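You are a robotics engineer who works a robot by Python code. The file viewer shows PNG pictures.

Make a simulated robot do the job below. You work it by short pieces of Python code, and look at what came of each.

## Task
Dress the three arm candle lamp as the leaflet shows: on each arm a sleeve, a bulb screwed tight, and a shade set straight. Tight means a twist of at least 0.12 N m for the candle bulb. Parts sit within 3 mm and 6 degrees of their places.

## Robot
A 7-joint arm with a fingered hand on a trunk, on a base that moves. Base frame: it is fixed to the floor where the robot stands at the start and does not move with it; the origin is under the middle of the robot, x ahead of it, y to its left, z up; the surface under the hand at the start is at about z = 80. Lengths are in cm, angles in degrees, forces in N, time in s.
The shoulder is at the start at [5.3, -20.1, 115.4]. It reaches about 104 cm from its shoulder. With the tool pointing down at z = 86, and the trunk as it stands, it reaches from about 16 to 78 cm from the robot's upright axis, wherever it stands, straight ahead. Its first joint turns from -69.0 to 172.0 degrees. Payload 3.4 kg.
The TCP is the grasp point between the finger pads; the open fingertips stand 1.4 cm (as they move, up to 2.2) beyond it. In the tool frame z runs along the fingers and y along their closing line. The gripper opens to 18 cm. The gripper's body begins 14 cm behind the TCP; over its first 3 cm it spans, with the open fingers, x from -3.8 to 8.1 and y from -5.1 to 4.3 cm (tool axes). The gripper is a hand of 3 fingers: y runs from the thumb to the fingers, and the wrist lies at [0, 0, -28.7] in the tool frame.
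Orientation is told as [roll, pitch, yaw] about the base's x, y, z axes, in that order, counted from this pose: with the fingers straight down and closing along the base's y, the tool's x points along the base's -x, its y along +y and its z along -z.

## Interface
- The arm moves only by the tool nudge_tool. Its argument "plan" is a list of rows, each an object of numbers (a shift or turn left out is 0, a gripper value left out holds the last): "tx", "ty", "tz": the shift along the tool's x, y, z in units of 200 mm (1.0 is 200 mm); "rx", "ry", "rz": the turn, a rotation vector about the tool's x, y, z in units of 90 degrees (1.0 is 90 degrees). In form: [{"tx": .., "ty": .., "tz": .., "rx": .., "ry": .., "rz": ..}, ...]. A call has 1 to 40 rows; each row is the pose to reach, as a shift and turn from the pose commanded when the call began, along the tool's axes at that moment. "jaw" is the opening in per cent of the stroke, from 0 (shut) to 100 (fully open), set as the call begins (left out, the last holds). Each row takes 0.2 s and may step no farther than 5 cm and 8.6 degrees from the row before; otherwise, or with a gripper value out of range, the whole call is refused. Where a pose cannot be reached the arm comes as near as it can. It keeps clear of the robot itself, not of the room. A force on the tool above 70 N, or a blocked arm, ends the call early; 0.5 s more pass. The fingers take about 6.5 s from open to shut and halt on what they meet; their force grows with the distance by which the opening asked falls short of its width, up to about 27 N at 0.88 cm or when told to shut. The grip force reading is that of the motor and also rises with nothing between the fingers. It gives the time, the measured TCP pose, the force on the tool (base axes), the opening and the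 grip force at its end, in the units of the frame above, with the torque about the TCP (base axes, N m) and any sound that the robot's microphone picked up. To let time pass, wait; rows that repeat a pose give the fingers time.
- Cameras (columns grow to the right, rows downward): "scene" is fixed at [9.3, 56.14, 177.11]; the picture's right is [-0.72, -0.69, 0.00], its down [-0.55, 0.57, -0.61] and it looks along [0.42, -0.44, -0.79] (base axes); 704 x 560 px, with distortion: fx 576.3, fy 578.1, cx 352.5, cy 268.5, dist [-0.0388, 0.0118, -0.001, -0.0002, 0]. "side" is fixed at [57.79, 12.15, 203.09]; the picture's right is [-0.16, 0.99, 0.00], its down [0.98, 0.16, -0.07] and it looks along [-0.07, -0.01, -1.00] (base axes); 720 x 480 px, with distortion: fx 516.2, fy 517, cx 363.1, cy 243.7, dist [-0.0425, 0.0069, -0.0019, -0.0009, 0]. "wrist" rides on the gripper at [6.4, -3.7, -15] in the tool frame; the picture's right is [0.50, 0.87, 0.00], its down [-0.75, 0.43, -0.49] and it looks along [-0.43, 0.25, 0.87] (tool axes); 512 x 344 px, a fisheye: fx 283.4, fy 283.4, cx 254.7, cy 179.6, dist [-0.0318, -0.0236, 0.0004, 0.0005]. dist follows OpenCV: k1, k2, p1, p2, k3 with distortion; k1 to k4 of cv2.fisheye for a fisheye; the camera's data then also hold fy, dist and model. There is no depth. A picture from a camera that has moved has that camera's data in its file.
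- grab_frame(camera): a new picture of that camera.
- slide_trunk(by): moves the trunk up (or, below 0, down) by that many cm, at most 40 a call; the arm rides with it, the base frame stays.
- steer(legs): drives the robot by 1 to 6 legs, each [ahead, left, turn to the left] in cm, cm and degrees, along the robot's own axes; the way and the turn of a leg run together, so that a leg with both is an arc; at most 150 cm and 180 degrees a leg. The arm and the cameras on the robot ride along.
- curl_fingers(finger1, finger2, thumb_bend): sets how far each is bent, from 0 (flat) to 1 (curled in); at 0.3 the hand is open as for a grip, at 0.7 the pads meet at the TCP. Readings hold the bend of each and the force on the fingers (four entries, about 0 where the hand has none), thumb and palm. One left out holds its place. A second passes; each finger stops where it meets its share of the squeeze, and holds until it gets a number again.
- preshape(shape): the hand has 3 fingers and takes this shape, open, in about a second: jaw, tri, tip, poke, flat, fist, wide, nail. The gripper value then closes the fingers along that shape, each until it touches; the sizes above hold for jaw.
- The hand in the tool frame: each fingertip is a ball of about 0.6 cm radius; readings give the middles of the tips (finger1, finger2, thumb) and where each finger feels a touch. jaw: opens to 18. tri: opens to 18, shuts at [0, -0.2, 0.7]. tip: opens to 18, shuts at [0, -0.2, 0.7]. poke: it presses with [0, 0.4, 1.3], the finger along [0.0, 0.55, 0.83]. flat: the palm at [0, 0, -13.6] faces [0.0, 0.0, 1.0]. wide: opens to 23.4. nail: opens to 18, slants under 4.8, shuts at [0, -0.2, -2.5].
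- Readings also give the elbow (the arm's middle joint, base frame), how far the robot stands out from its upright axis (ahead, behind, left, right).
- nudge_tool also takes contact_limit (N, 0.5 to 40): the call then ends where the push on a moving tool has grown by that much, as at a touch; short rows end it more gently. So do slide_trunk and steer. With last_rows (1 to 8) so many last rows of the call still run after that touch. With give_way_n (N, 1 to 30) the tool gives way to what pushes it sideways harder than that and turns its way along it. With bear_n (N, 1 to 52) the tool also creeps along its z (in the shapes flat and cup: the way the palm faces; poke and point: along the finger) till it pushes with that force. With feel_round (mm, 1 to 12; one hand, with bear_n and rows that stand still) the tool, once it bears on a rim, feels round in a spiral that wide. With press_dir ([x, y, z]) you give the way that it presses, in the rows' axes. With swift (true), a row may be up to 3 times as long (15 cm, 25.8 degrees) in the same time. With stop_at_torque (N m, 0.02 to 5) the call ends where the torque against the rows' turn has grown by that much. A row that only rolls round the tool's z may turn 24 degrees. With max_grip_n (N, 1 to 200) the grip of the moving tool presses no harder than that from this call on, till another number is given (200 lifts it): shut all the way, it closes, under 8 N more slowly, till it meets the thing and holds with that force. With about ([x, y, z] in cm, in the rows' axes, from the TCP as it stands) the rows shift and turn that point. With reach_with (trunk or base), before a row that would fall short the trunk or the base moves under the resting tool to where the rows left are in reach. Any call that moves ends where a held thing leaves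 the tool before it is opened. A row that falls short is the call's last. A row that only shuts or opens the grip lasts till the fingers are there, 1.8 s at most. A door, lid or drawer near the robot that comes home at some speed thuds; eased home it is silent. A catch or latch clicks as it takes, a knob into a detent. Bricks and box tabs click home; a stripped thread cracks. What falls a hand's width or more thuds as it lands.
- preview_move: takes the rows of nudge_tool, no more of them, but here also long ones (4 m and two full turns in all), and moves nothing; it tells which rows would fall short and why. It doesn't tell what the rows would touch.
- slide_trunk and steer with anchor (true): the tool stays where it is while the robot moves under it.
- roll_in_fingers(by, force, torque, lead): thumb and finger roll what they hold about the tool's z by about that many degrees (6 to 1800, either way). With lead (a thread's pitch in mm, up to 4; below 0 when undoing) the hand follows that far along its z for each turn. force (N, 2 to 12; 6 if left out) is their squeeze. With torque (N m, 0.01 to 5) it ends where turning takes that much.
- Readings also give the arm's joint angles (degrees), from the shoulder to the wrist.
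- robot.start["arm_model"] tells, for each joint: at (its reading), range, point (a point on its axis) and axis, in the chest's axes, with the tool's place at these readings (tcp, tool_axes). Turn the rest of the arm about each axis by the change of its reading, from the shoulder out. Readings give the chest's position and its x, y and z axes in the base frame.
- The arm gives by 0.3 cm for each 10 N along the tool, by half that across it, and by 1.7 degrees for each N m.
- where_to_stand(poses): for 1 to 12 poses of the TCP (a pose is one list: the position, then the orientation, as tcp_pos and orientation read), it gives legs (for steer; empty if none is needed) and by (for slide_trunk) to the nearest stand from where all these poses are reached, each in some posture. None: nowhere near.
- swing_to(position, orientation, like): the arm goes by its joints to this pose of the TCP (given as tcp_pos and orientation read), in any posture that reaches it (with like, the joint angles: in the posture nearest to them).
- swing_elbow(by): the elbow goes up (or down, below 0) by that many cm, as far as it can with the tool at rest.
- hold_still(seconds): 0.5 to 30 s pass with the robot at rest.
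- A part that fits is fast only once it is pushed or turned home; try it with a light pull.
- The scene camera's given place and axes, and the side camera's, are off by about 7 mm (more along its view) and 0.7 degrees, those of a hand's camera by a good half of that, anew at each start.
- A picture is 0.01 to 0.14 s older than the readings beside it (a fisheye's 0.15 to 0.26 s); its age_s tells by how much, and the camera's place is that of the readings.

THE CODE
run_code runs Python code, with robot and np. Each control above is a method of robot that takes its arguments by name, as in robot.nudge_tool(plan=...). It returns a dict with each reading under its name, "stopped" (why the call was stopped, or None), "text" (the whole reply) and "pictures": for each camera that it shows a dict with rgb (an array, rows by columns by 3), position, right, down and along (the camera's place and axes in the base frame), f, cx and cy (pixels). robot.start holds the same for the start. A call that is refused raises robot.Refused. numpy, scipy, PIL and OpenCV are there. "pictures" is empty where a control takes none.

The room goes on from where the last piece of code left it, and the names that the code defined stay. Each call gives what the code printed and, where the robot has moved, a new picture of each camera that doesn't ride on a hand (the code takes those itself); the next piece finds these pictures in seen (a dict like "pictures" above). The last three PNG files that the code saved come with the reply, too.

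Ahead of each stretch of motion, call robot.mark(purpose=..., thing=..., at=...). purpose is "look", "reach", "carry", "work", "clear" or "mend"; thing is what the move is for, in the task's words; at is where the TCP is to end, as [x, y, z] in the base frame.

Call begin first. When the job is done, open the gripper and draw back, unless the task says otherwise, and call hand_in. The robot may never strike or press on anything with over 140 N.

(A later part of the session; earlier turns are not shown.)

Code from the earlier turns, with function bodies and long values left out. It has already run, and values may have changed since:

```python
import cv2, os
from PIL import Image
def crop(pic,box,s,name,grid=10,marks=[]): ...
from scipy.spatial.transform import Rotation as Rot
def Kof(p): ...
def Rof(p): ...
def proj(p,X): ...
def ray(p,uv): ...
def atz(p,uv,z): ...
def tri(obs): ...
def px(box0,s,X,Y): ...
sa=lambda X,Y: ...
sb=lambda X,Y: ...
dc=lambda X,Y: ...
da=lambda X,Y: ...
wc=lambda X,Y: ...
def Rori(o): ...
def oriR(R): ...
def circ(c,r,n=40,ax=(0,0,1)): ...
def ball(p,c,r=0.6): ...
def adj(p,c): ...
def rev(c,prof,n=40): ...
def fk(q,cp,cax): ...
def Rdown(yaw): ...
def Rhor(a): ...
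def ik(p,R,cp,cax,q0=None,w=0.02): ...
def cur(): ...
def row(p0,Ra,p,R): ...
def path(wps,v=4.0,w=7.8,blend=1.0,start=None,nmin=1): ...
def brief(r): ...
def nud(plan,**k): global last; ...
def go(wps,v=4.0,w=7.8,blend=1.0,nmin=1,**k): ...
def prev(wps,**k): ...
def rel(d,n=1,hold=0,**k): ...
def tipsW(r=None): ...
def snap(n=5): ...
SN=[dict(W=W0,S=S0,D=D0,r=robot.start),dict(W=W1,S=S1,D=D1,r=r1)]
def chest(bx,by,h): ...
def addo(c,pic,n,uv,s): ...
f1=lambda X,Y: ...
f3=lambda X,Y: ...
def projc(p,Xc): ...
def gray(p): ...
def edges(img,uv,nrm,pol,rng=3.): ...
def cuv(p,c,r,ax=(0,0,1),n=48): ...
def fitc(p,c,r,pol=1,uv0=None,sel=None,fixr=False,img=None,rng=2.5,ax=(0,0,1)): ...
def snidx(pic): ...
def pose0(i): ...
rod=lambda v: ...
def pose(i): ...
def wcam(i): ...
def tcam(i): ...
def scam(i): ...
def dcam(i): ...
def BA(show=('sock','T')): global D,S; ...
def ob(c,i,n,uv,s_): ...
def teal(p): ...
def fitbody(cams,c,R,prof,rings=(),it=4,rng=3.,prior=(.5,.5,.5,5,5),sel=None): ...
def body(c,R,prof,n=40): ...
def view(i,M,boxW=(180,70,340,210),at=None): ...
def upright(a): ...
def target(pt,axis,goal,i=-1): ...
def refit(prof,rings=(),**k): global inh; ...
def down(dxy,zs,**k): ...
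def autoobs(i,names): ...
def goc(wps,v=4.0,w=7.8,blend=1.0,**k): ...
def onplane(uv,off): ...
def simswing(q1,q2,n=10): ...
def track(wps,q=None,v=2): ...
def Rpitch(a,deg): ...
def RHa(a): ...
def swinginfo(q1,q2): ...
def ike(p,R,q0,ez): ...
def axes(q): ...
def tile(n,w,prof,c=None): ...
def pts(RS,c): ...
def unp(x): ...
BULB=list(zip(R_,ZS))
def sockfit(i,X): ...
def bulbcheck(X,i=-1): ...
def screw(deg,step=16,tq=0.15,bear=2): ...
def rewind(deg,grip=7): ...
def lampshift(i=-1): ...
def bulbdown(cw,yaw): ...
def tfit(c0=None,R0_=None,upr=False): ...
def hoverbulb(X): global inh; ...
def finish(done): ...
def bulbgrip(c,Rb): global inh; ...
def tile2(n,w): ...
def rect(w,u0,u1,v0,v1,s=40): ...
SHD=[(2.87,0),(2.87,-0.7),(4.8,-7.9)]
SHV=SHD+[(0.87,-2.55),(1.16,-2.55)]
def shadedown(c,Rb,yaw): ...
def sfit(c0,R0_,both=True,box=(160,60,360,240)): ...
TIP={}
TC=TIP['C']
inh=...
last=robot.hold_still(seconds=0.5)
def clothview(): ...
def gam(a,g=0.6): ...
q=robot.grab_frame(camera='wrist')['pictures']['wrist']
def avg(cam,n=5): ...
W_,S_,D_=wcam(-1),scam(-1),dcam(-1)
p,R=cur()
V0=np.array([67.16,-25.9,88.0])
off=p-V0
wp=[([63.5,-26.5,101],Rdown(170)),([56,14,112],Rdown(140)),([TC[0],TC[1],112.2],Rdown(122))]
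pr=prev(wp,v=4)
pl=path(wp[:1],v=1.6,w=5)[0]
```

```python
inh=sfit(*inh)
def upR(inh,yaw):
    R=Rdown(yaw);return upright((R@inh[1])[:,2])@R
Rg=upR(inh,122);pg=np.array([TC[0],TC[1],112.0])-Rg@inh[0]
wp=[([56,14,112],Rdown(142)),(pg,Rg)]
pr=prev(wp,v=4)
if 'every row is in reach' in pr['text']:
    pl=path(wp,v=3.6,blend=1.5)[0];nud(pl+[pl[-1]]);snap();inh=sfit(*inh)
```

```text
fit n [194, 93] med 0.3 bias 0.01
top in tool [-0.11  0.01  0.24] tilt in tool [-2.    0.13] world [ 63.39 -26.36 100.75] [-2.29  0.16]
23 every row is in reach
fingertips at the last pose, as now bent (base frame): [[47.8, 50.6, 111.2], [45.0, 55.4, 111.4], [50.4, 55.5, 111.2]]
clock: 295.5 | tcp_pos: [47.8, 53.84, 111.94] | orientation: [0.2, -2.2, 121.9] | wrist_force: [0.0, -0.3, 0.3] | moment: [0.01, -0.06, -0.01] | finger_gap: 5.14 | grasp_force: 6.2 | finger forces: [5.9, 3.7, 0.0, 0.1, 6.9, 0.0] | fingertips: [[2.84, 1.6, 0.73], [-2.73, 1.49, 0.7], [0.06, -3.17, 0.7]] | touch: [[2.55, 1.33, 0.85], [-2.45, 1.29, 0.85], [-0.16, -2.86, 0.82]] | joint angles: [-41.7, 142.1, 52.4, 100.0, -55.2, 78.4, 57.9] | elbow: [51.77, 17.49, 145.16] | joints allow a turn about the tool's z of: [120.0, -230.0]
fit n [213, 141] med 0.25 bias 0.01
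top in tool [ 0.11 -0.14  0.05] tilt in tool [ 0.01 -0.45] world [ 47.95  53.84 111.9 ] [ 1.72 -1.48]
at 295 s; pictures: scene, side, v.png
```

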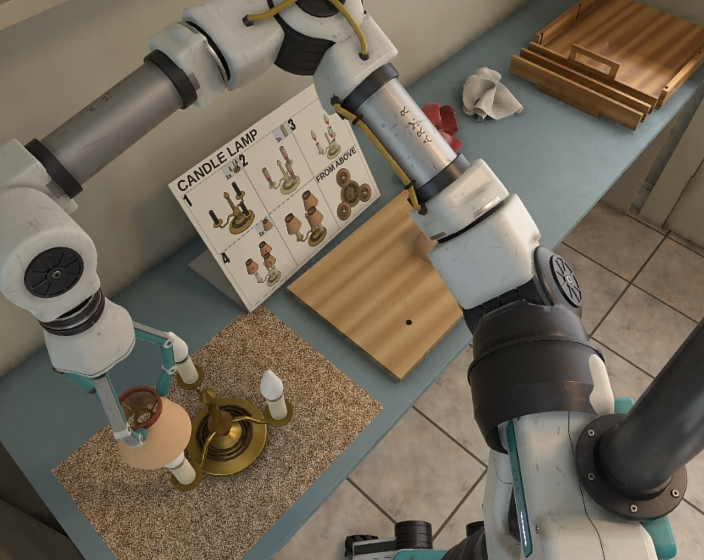

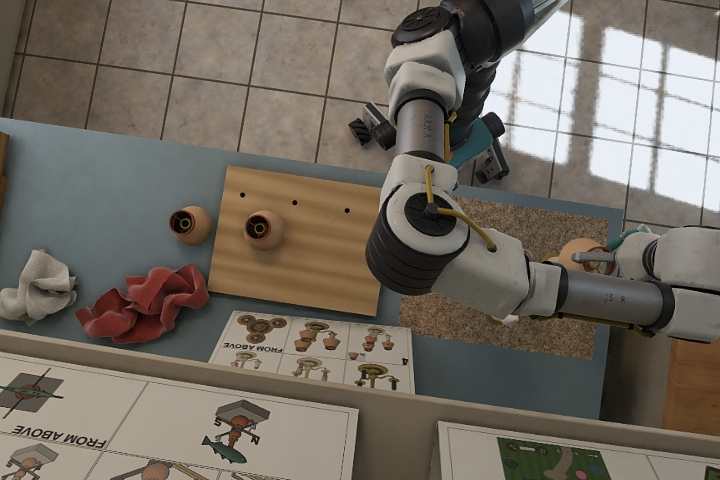

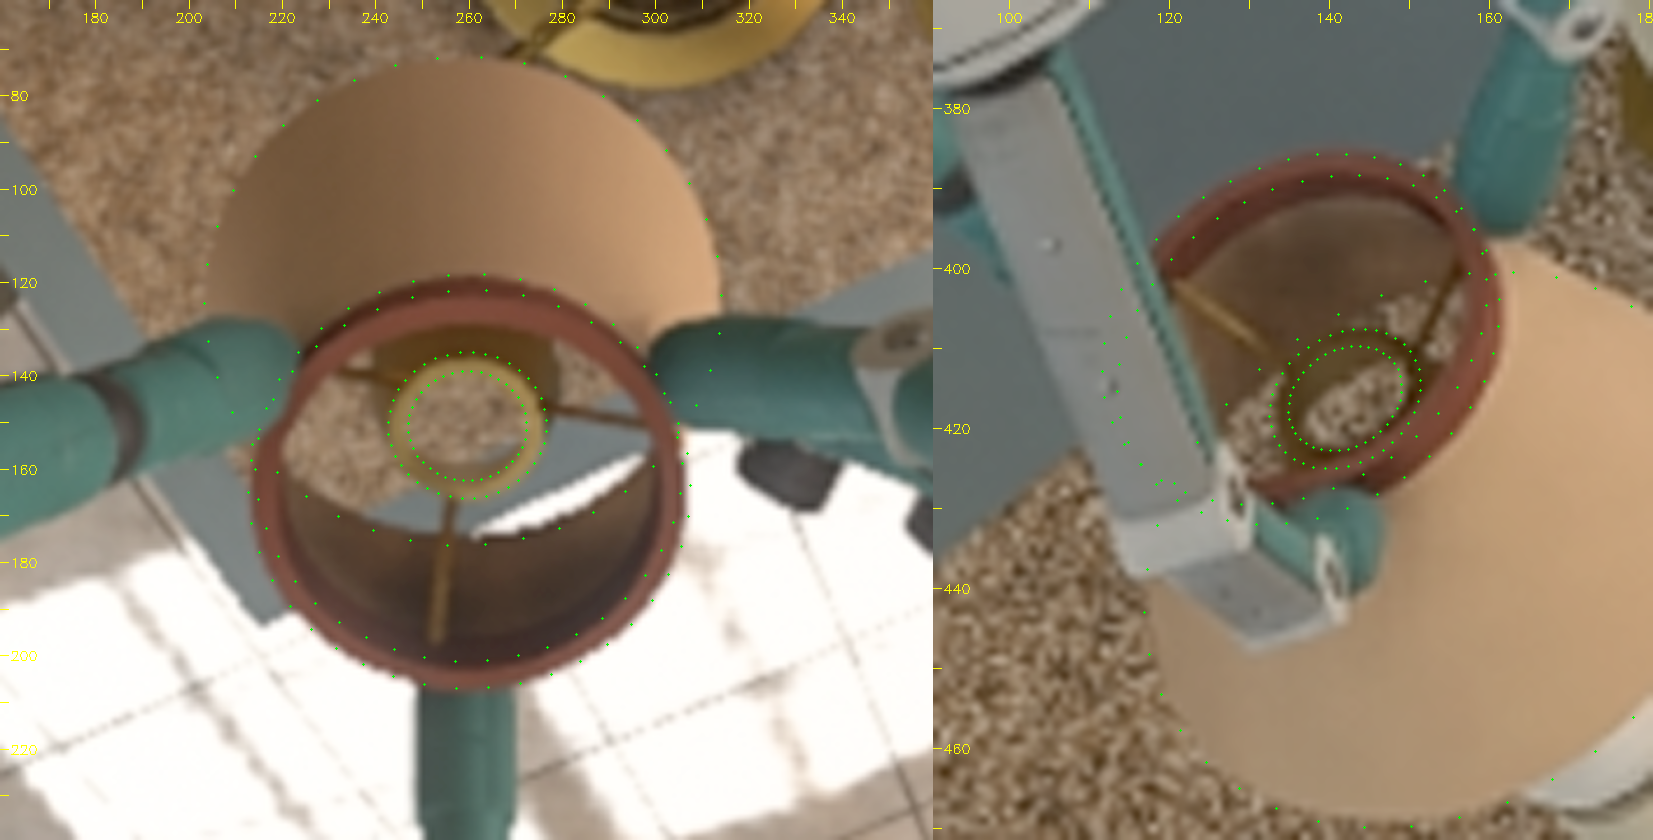

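```python
print(SHD,SHV,BULB)
p,R=pose(-1);c0,R0_=p+R@inh[0],R@inh[1]
for nm,cs in dict(W=[wcam(-1)],SD=[scam(-1),dcam(-1)],all=[wcam(-1),scam(-1),dcam(-1)]).items():
    c,Rb=fitbody(cs,c0,R0_,SHD,rng=3,it=6,prior=(.5,.5,.15,3,3));print(nm,c,np.degrees(Rb[:2,2]),'tool',R.T@(c-p),np.degrees((R.T@Rb)[:2,2]))
W_=wcam(-1)
crop(W_,(0,0,512,344),3,'a.png',marks=[proj(W_,np.array([TIP[k] for k in 'ABC']+[[50.75,44.8,98.3]]))]);
crop(dcam(-1),(540,215,660,305),10,'b.png',marks=[proj(dcam(-1),body(c,Rb,SHV))]);
crop(scam(-1),(100,370,220,500),8,'c.png',marks=[proj(scam(-1),body(c,Rb,SHV))]);
```

```text
[(2.87, 0), (2.87, -0.7), (4.8, -7.9)] [(2.87, 0), (2.87, -0.7), (4.8, -7.9), (0.87, -2.55), (1.16, -2.55)] [(np.float64(0.2097118074929453), np.float64(0.0)), (np.float64(0.6862612489799631), np.float64(-0.7)), (np.float64(0.8985225734435408), np.float64(-1.5)), (np.float64(1.1555420740589708), np.float64(-2.5)), (np.float64(1.4018477185059648), np.float64(-3.5)), (np.float64(1.5883955554649591), np.float64(-4.3)), (np.float64(1.7192784160054164), np.float64(-4.9)), (np.float64(1.7278154731615911), np.float64(-5.4)), (np.float64(1.649543980455278), np.float64(-5.9)), (np.float64(1.4656589771656876), np.float64(-6.4)), (np.float64(1.1656499986020716), np.float64(-6.9)), (np.float64(0.8946603159357693), np.float64(-7.3))]
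fit n [208] med 0.2 bias -0.0
W [ 47.82  53.91 111.75] [ 0.8 -1. ] tool [-0.02 -0.06  0.2 ] [-0.88  0.08]
fit n [136, 81] med 0.16 bias -0.01
SD [ 48.    53.75 111.79] [ 1.54 -1.61] tool [ 0.21 -0.13  0.14] [ 0.02 -0.22]
fit n [214, 140, 76] med 0.3 bias 0.0
all [ 47.94  53.84 111.89] [ 1.63 -1.45] tool [ 0.1  -0.13  0.06] [-0.07 -0.39]
at 295 s; pictures: a.png, b.png, c.png
```

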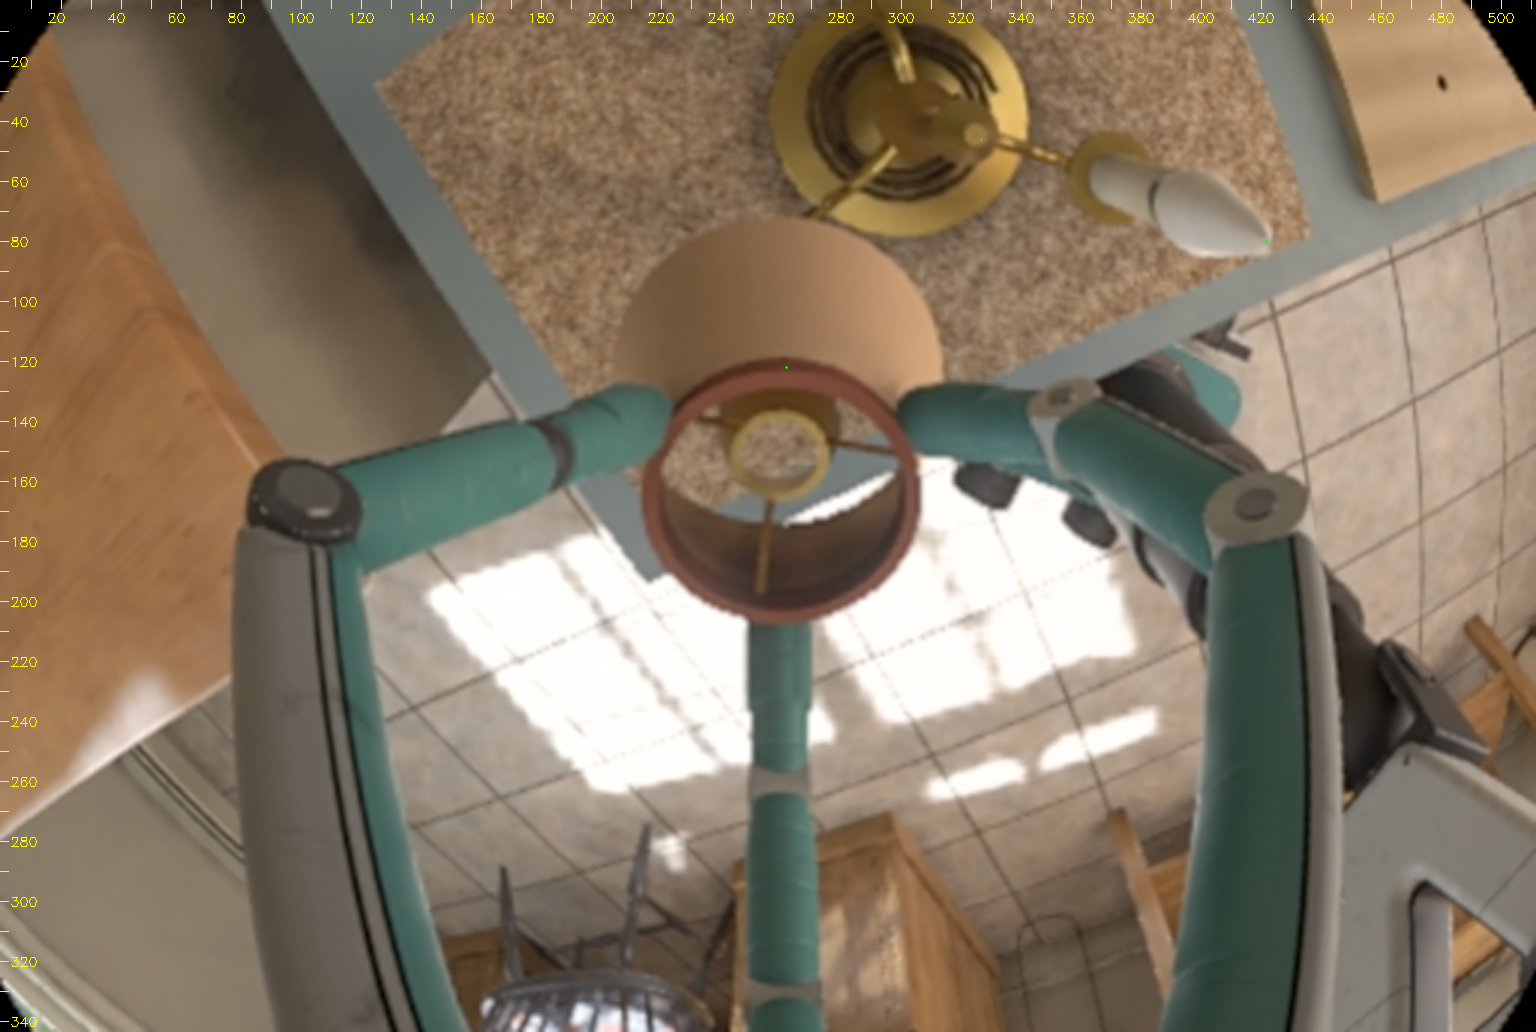

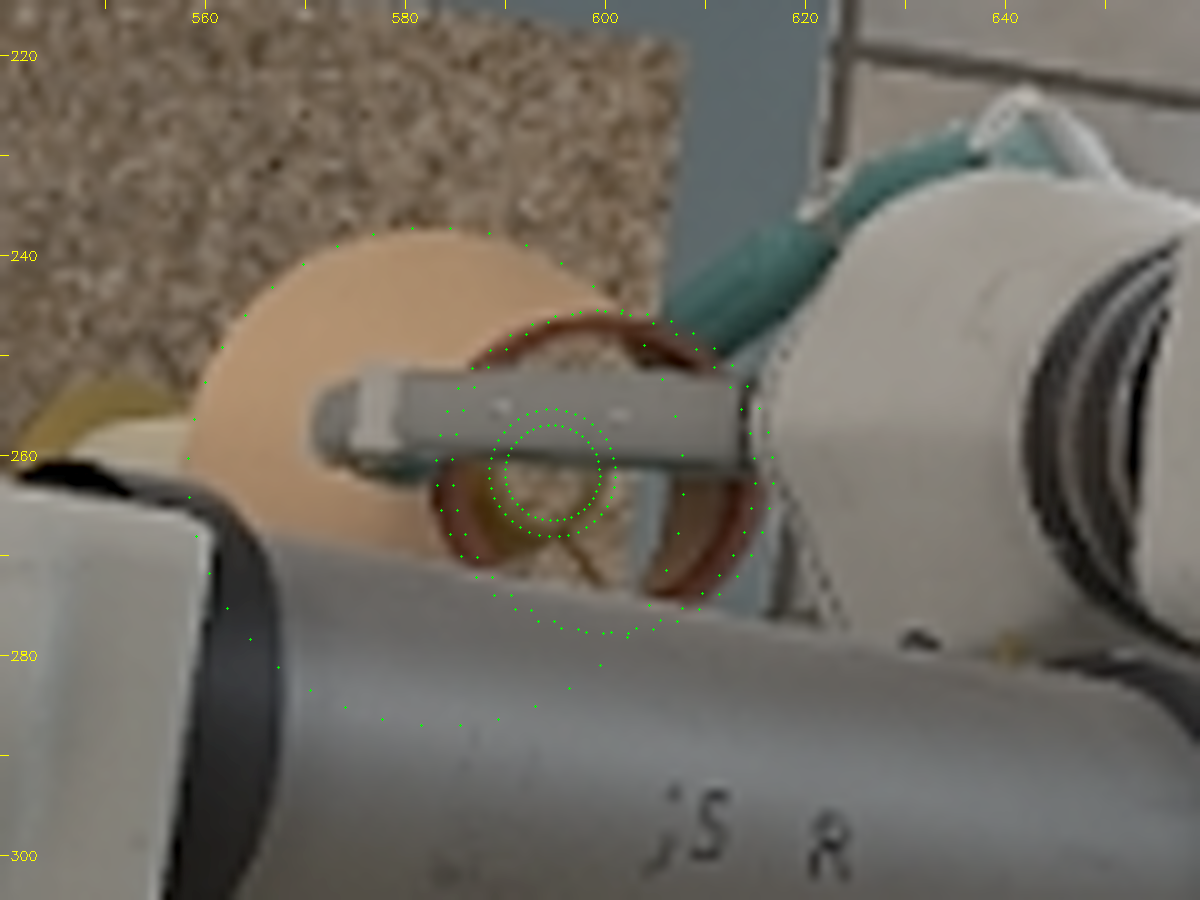

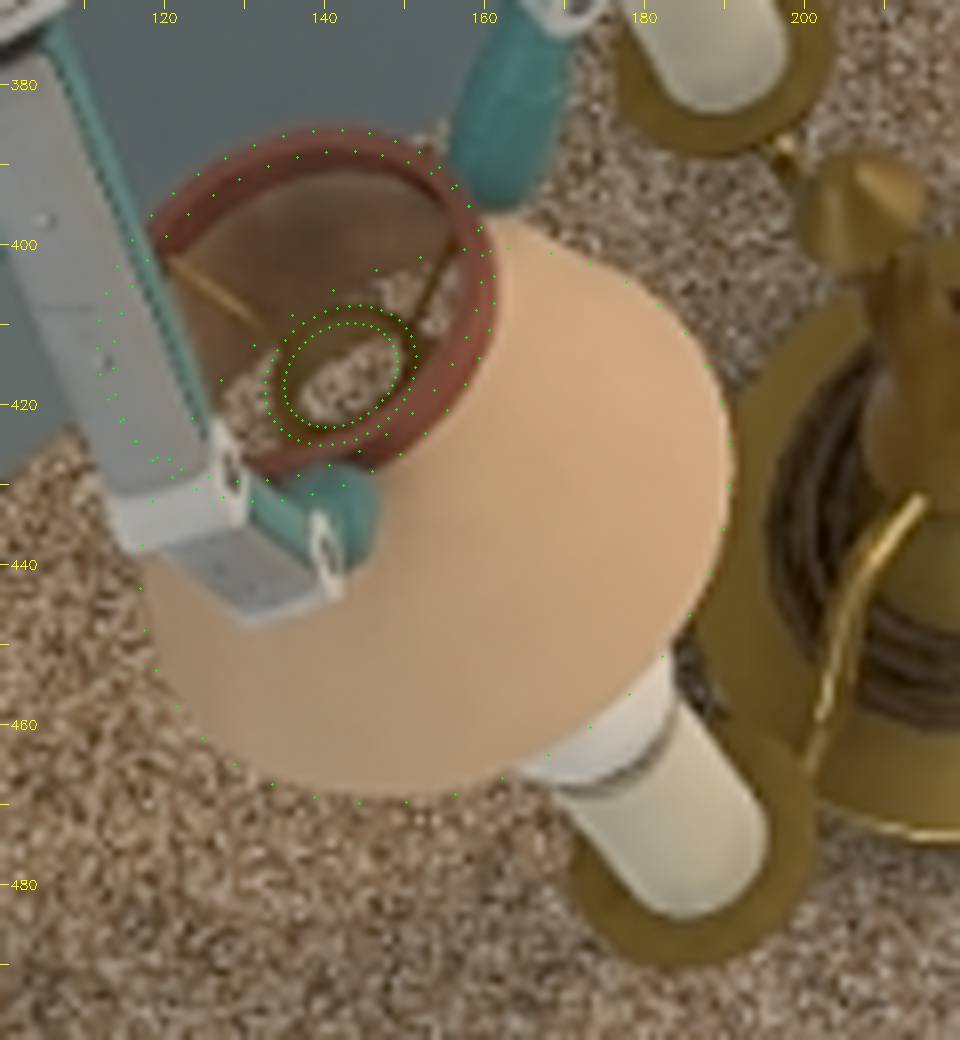

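```python
ax=np.r_[np.radians([1.3,-1.3]),1];ax/=np.linalg.norm(ax);c=np.array([47.92,53.84,111.8])
w1=target(c,ax,[TC[0],TC[1],108]);w2=target(c,ax,[TC[0],TC[1],104.1])
pl=path([w1,w2],v=1.5,w=3,start=pose(-1))[0];nud(pl+[pl[-1]],contact_limit=3);print(last['stopped'])
snap();inh=sfit(*inh)
def tipview(k):
    p,R=pose(-1);c0,R0_=p+R@inh[0],R@inh[1];out={}
    for nm,cs in dict(W=[wcam(-1)],SD=[scam(-1),dcam(-1)]).items():
        c,Rb=fitbody(cs,c0,R0_,SHD,rng=3,it=6,prior=(.5,.5,.15,3,3));print(nm,c,np.degrees(Rb[:2,2]),'tool',R.T@(c-p),np.degrees((R.T@Rb)[:2,2]));out[nm]=(c,Rb)
    T=np.array(TIP[k]);M=np.vstack([T,circ(T+[0,0,-0.7],0.686,16)]);ims=[]
    for q,h in ((wcam(-1),30),(scam(-1),20),(dcam(-1),15)):
        u,v=proj(q,T)[0].round().astype(int);ims.append(crop(q,(u-h,v-h,u+h,v+h),300//h,None,marks=[proj(q,M)]))
    Image.fromarray(np.hstack(ims)).save('a.png');return out
o=tipview('C')
```

```text
clock: 299.3 | tcp_pos: [47.15, 53.84, 104.32] | orientation: [0.2, -0.4, 121.9] | wrist_force: [-0.8, -0.6, -0.6] | moment: [-0.01, 0.01, 0.01] | finger_gap: 5.17 | grasp_force: 6.5 | finger forces: [6.2, 3.8, 0.0, 0.0, 7.2, 0.1] | fingertips: [[2.81, 1.52, 0.72], [-2.73, 1.49, 0.7], [0.06, -3.17, 0.7]] | touch: [[2.44, 1.23, 0.81], [-2.43, 1.3, 0.77], [-0.04, -2.86, 0.77]] | joint angles: [-46.7, 144.0, 49.2, 104.0, -60.5, 70.9, 62.1] | elbow: [52.75, 20.02, 142.91] | joints allow a turn about the tool's z of: [110.0, -240.0]
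None
fit n [199, 132] med 0.25 bias -0.0
top in tool [ 0.06 -0.11  0.09] tilt in tool [-0.49 -0.32] world [ 47.24  53.84 104.21] [0.35 0.39]
fit n [202] med 0.26 bias -0.01
W [ 47.15  53.89 104.1 ] [-0.36  0.62] tool [-0.03 -0.06  0.19] [-1.06  0.15]
fit n [129, 76] med 0.15 bias -0.05
SD [ 47.34  53.77 104.07] [0.92 0.19] tool [ 0.17 -0.16  0.22] [-0.02 -0.7 ]
at 299 s; pictures: scene, side, v.png, a.png
```

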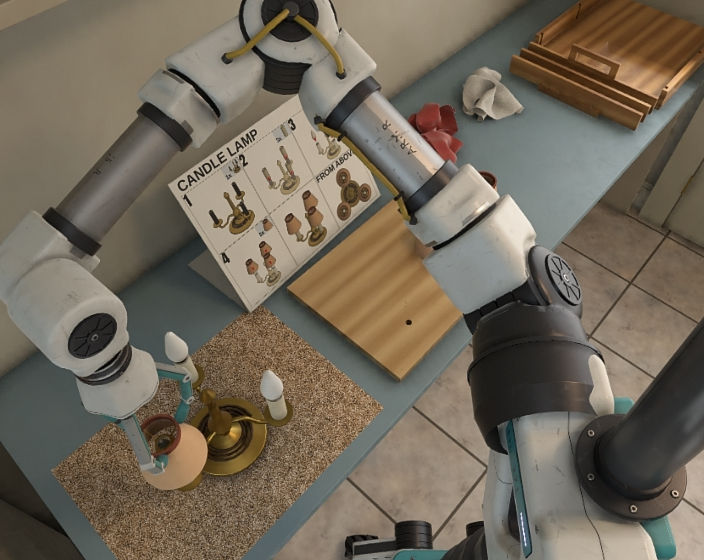

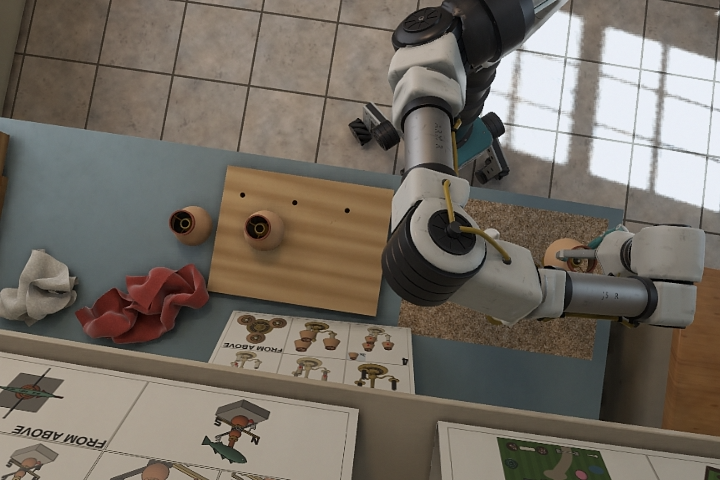

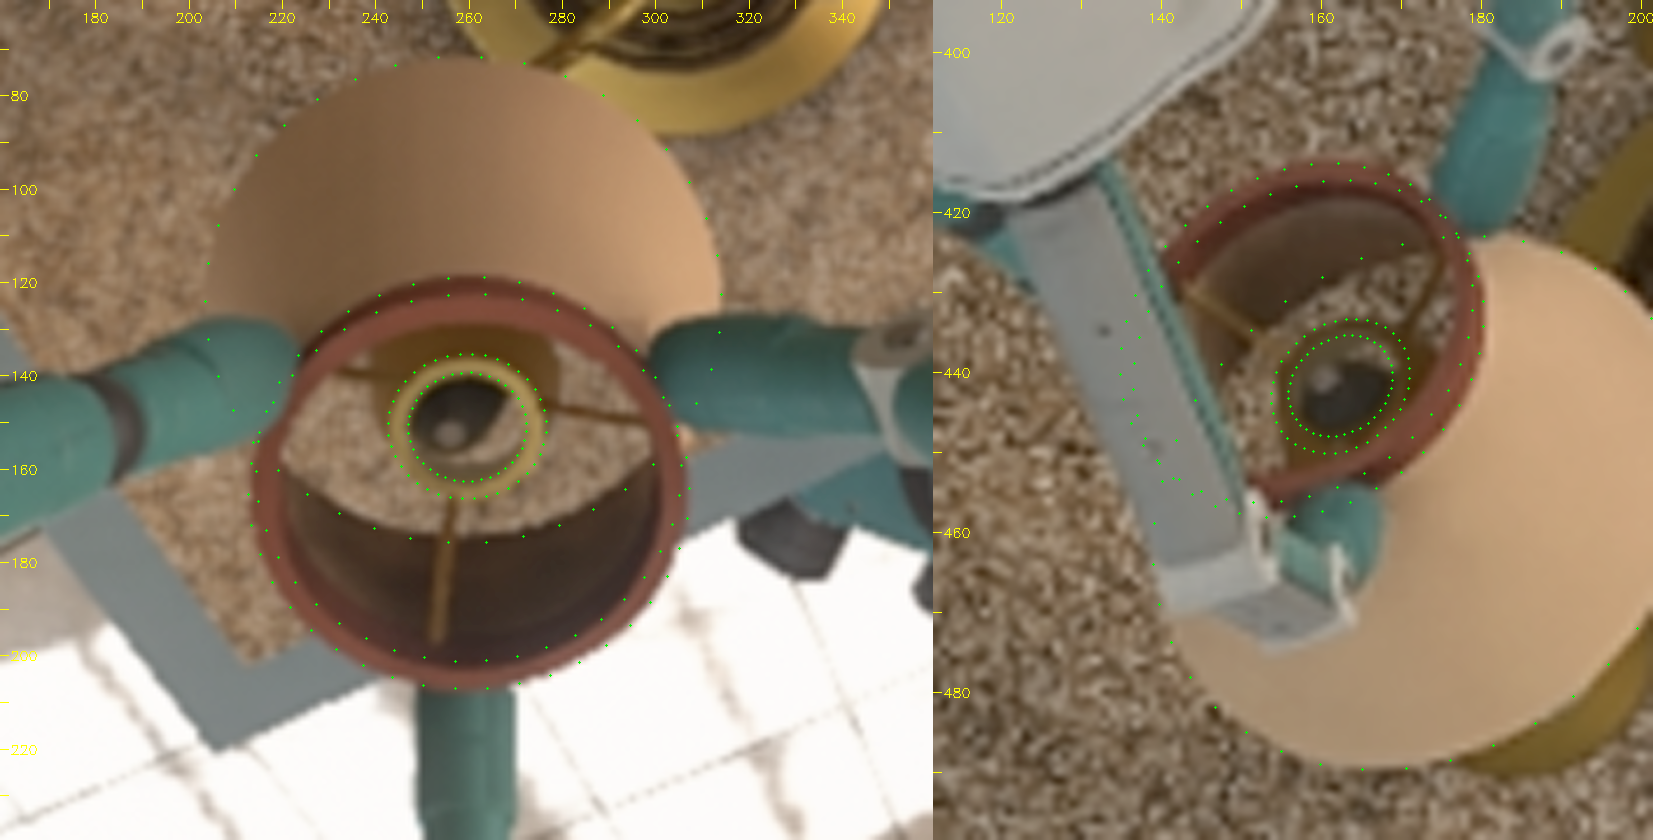

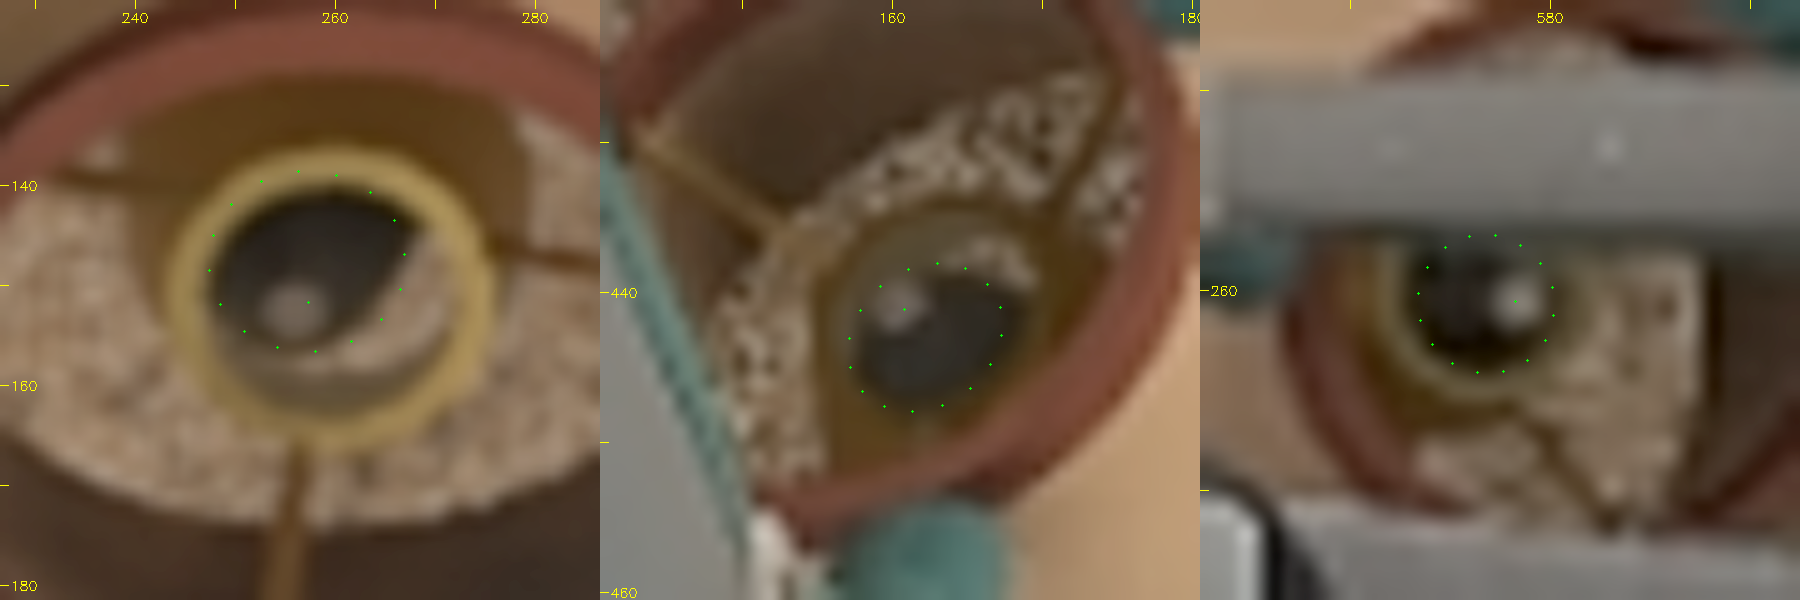

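```python
def tipoff(uv,o):
    c,Rb=o['W'];a=c+Rb[:,2]*(101.87-c[2])/Rb[2,2];t=atz(wcam(-1),uv,101.87);print('tip',t,'axis',a);return (t-a)[:2]
d=tipoff((256,152.4),o);print(d)
p,R=pose(-1)
zs=[0.25,0.5,0.7,0.85,1.0,1.1,1.2,1.3,1.4,1.5,1.6,1.7,1.8,1.9,2.0]
pl=[row(p,R,p+np.r_[d*0.9*min(1,(i+1)/2),-z],R) for i,z in enumerate(zs)]
nud(pl,contact_limit=2.0);print(last['stopped']);print(last['text'][:600])
snap();inh=sfit(*inh);o=tipview('C')
```

```text
tip [ 47.34  54.04 101.87] axis [ 47.16  53.86 101.87]
[0.18 0.18]
clock: 302.0 | tcp_pos: [47.18, 54.02, 102.89] | orientation: [0.2, -0.4, 121.9] | wrist_force: [-0.4, -0.3, 1.1] | moment: [0.02, 0.0, 0.03] | finger_gap: 5.2 | grasp_force: 5.9 | finger forces: [6.2, 4.1, 0.0, 0.0, 7.1, 0.1] | fingertips: [[2.81, 1.61, 0.62], [-2.73, 1.49, 0.7], [0.06, -3.17, 0.7]] | touch: [[2.52, 1.24, 0.7], [-2.31, 1.27, 0.87], [-0.04, -2.82, 0.74]] | joint angles: [-47.7, 144.4, 48.4, 103.9, -61.2, 69.4, 62.1] | elbow: [52.77, 20.51, 142.85] | joints allow a turn about the tool's z of: [110.0, -240.0] | stopped in row 11: the force on the tool changed by as much as was asked; the commanded pose now lies on the row's line, as far along as the tool got
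stopped in row 11: the force on the tool changed by as much as was asked; the commanded pose now lies on the row's line, as far along as the tool got
clock: 302.0
tcp_pos: [47.18, 54.02, 102.89]
orientation: [0.2, -0.4, 121.9]
wrist_force: [-0.4, -0.3, 1.1]
moment: [0.02, 0.0, 0.03]
finger_gap: 5.2
grasp_force: 5.9
shape: jaw
bend: [0.59, 0.59, 0.58]
finger forces: [6.2, 4.1, 0.0, 0.0, 7.1, 0.1]
fingertips: [[2.81, 1.61, 0.62], [-2.73, 1.49, 0.7], [0.06, -3.17, 0.7]]
touch: [[2.52, 1.24, 0.7], [-2.31, 1.27, 0.87], [-0.04, -2.82, 0.74]]
joint angles: [-47.7, 144.4, 48.4, 103.9, -61.2, 69.4, 62.1]
elbow: [52.77, 20.51, 142.85]
joints allow a turn about the tool's z of: [110.0, -240.0]
trunk travel left (down, up): [-34.2, 20.1]
robot x, y, he
fit n [198, 129] med 0.3 bias 0.01
top in tool [ 0.13 -0.16 -0.04] tilt in tool [-0.02 -0.94] world [ 47.44  54.03 102.89] [1.09 0.3 ]
fit n [201] med 0.21 bias 0.0
W [ 47.19  54.14 102.62] [-0.61  1.04] tool [-0.1  -0.01  0.23] [-1.54  0.11]
fit n [125, 73] med 0.16 bias 0.04
SD [ 47.49  53.94 102.78] [1.15 0.11] tool [ 0.23 -0.15  0.06] [ 0.17 -0.88]
at 302 s; pictures: scene, side, v.png, a.png
```

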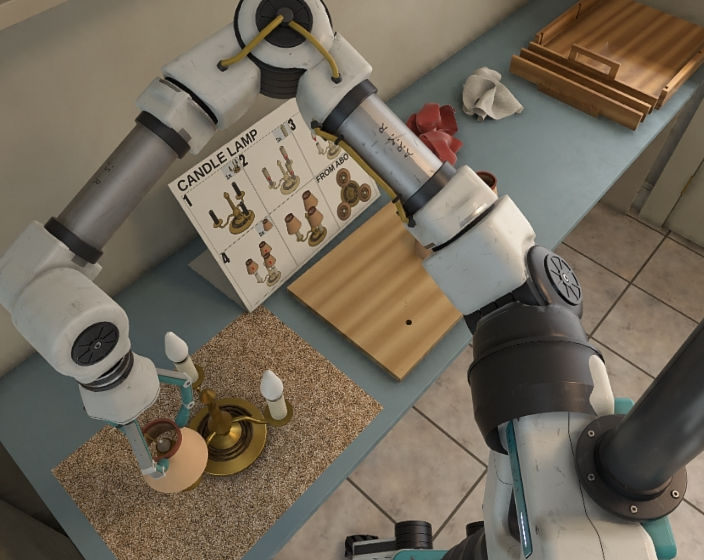

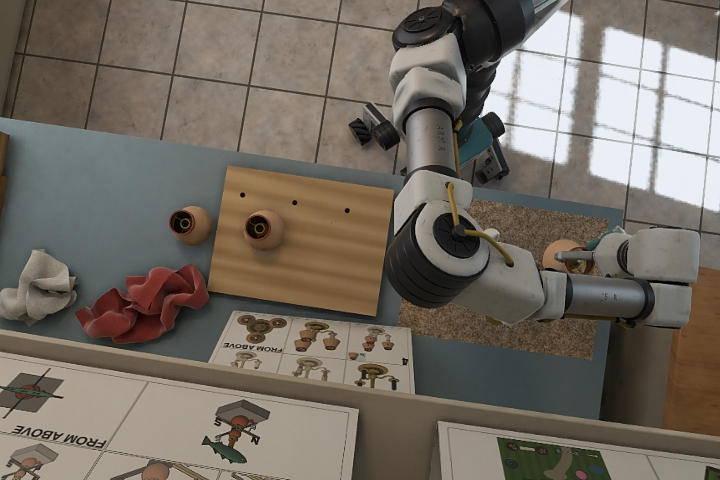

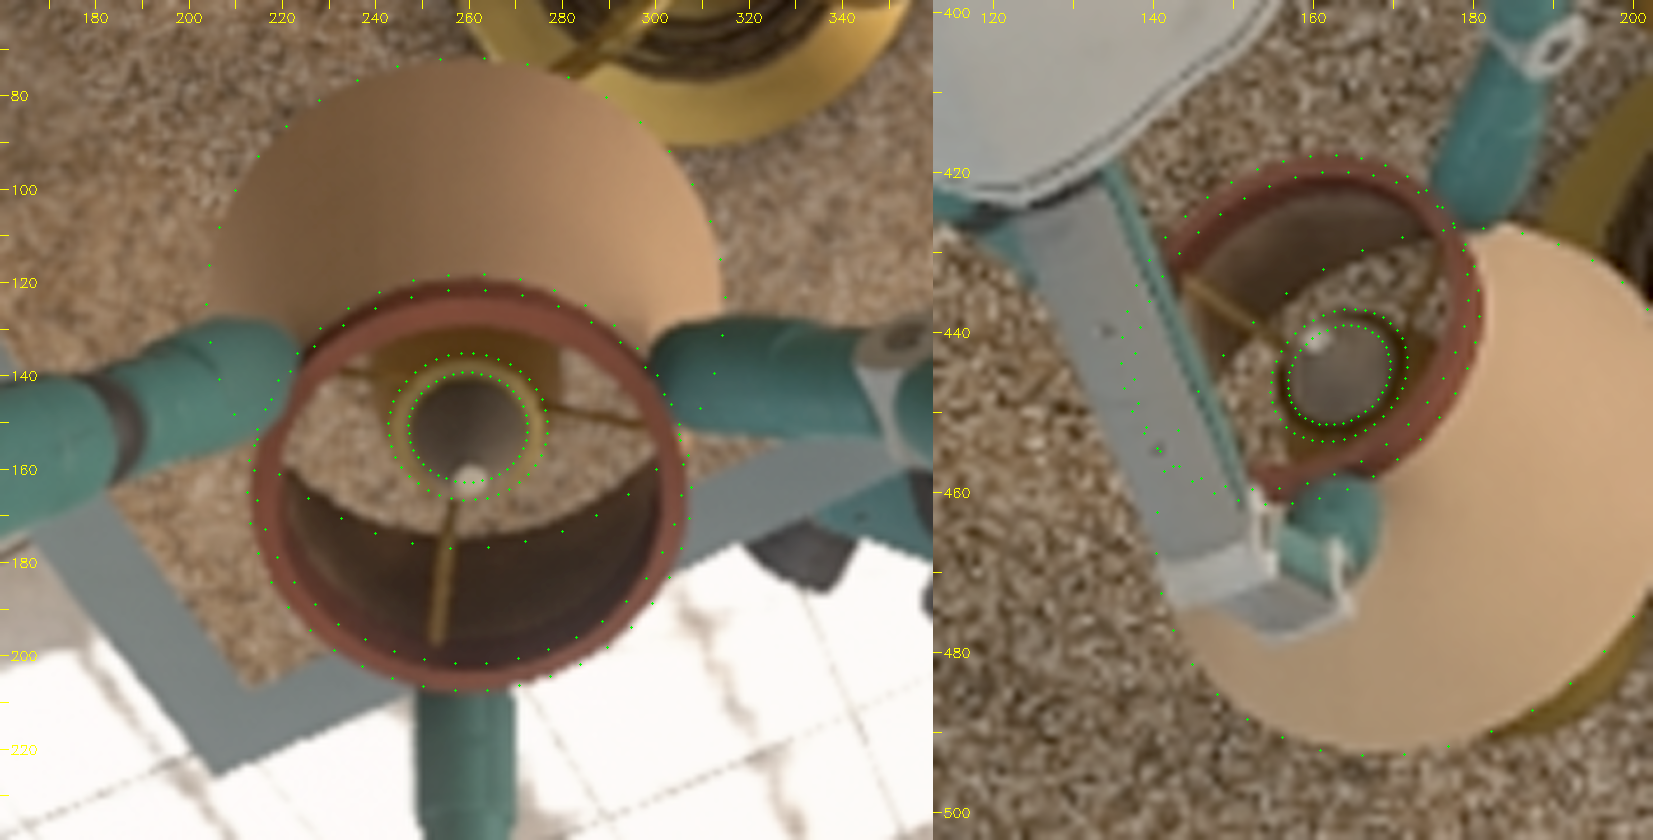

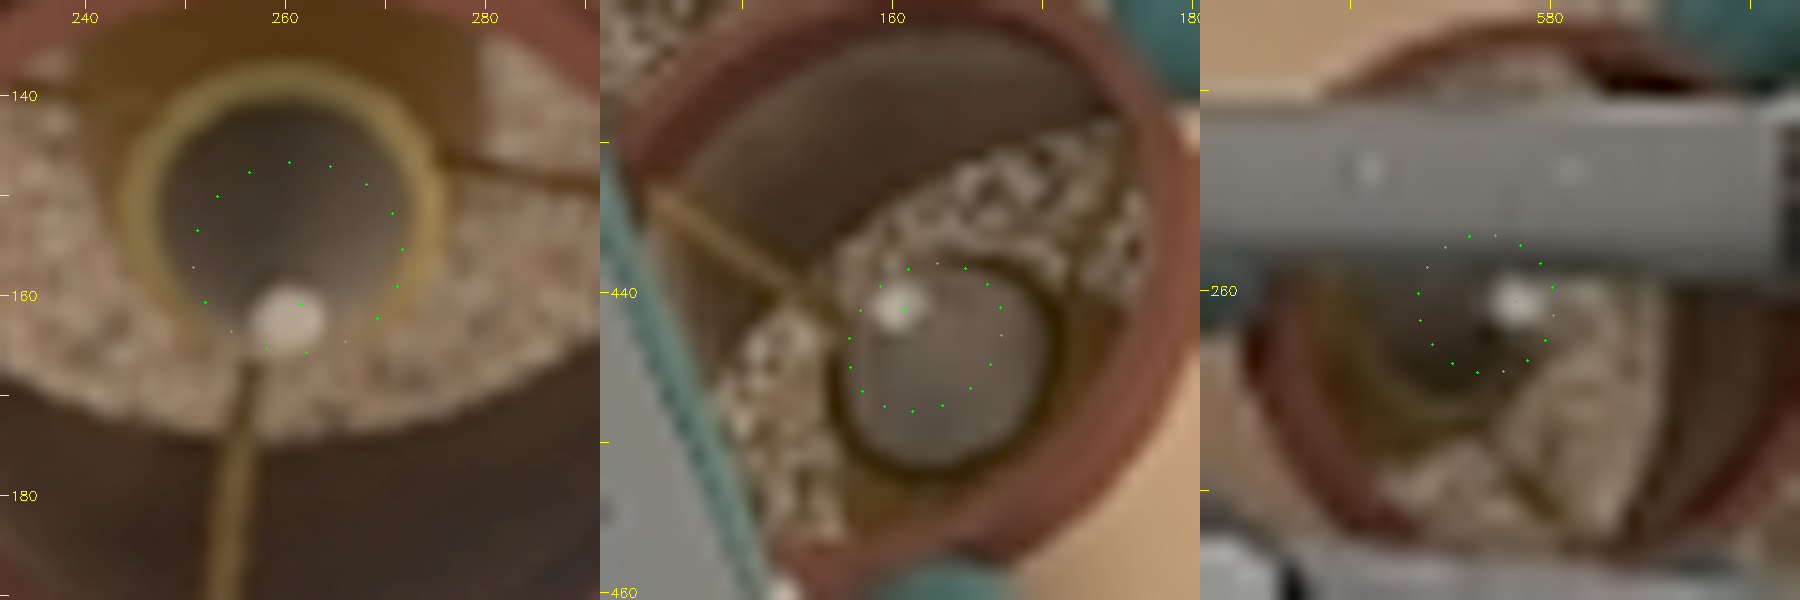

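```python
robot.mark(purpose='work',thing='shade',at=[47.2,54.0,102.7])
down([0,0],[0.08,0.16,0.22,0.22,0.22],contact_limit=4);print(last['stopped'])
snap();inh=sfit(*inh);o=tipview('C')
crop(SN[-1]['S'],(215,150,385,300),8,'b.png');
```

```text
clock: 303.2 | tcp_pos: [47.17, 54.02, 102.84] | orientation: [0.1, -0.4, 121.9] | wrist_force: [-0.5, 0.2, 4.2] | mean force: [-0.76, -0.75, 3.57] | moment: [-0.01, -0.02, -0.01] | finger_gap: 5.19 | grasp_force: 6.2 | finger forces: [6.4, 4.5, 0.0, 0.0, 7.6, 0.0] | fingertips: [[2.81, 1.61, 0.62], [-2.73, 1.49, 0.7], [0.06, -3.17, 0.7]] | touch: [[2.51, 1.32, 0.7], [-2.32, 1.36, 0.78], [0.03, -2.87, 0.75]] | joint angles: [-47.8, 144.4, 48.3, 104.0, -61.3, 69.2, 62.2] | elbow: [52.99, 20.67, 142.64] | joints allow a turn about the tool's z of: [110.0, -240.0]
None
fit n [197, 127] med 0.3 bias 0.0
top in tool [ 0.13 -0.15 -0.07] tilt in tool [-0.12 -0.82] world [ 47.42  54.02 102.87] [0.86 0.26]
fit n [200] med 0.2 bias 0.0
W [ 47.21  54.13 102.62] [-0.64  0.92] tool [-0.07 -0.02  0.17] [-1.47  0.12]
fit n [127, 76] med 0.17 bias 0.03
SD [ 47.55  53.97 102.71] [1.4  0.37] tool [ 0.24 -0.23  0.09] [ 0.07 -1.33]
at 303 s; pictures: scene, side, v.png, a.png, b.png
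```

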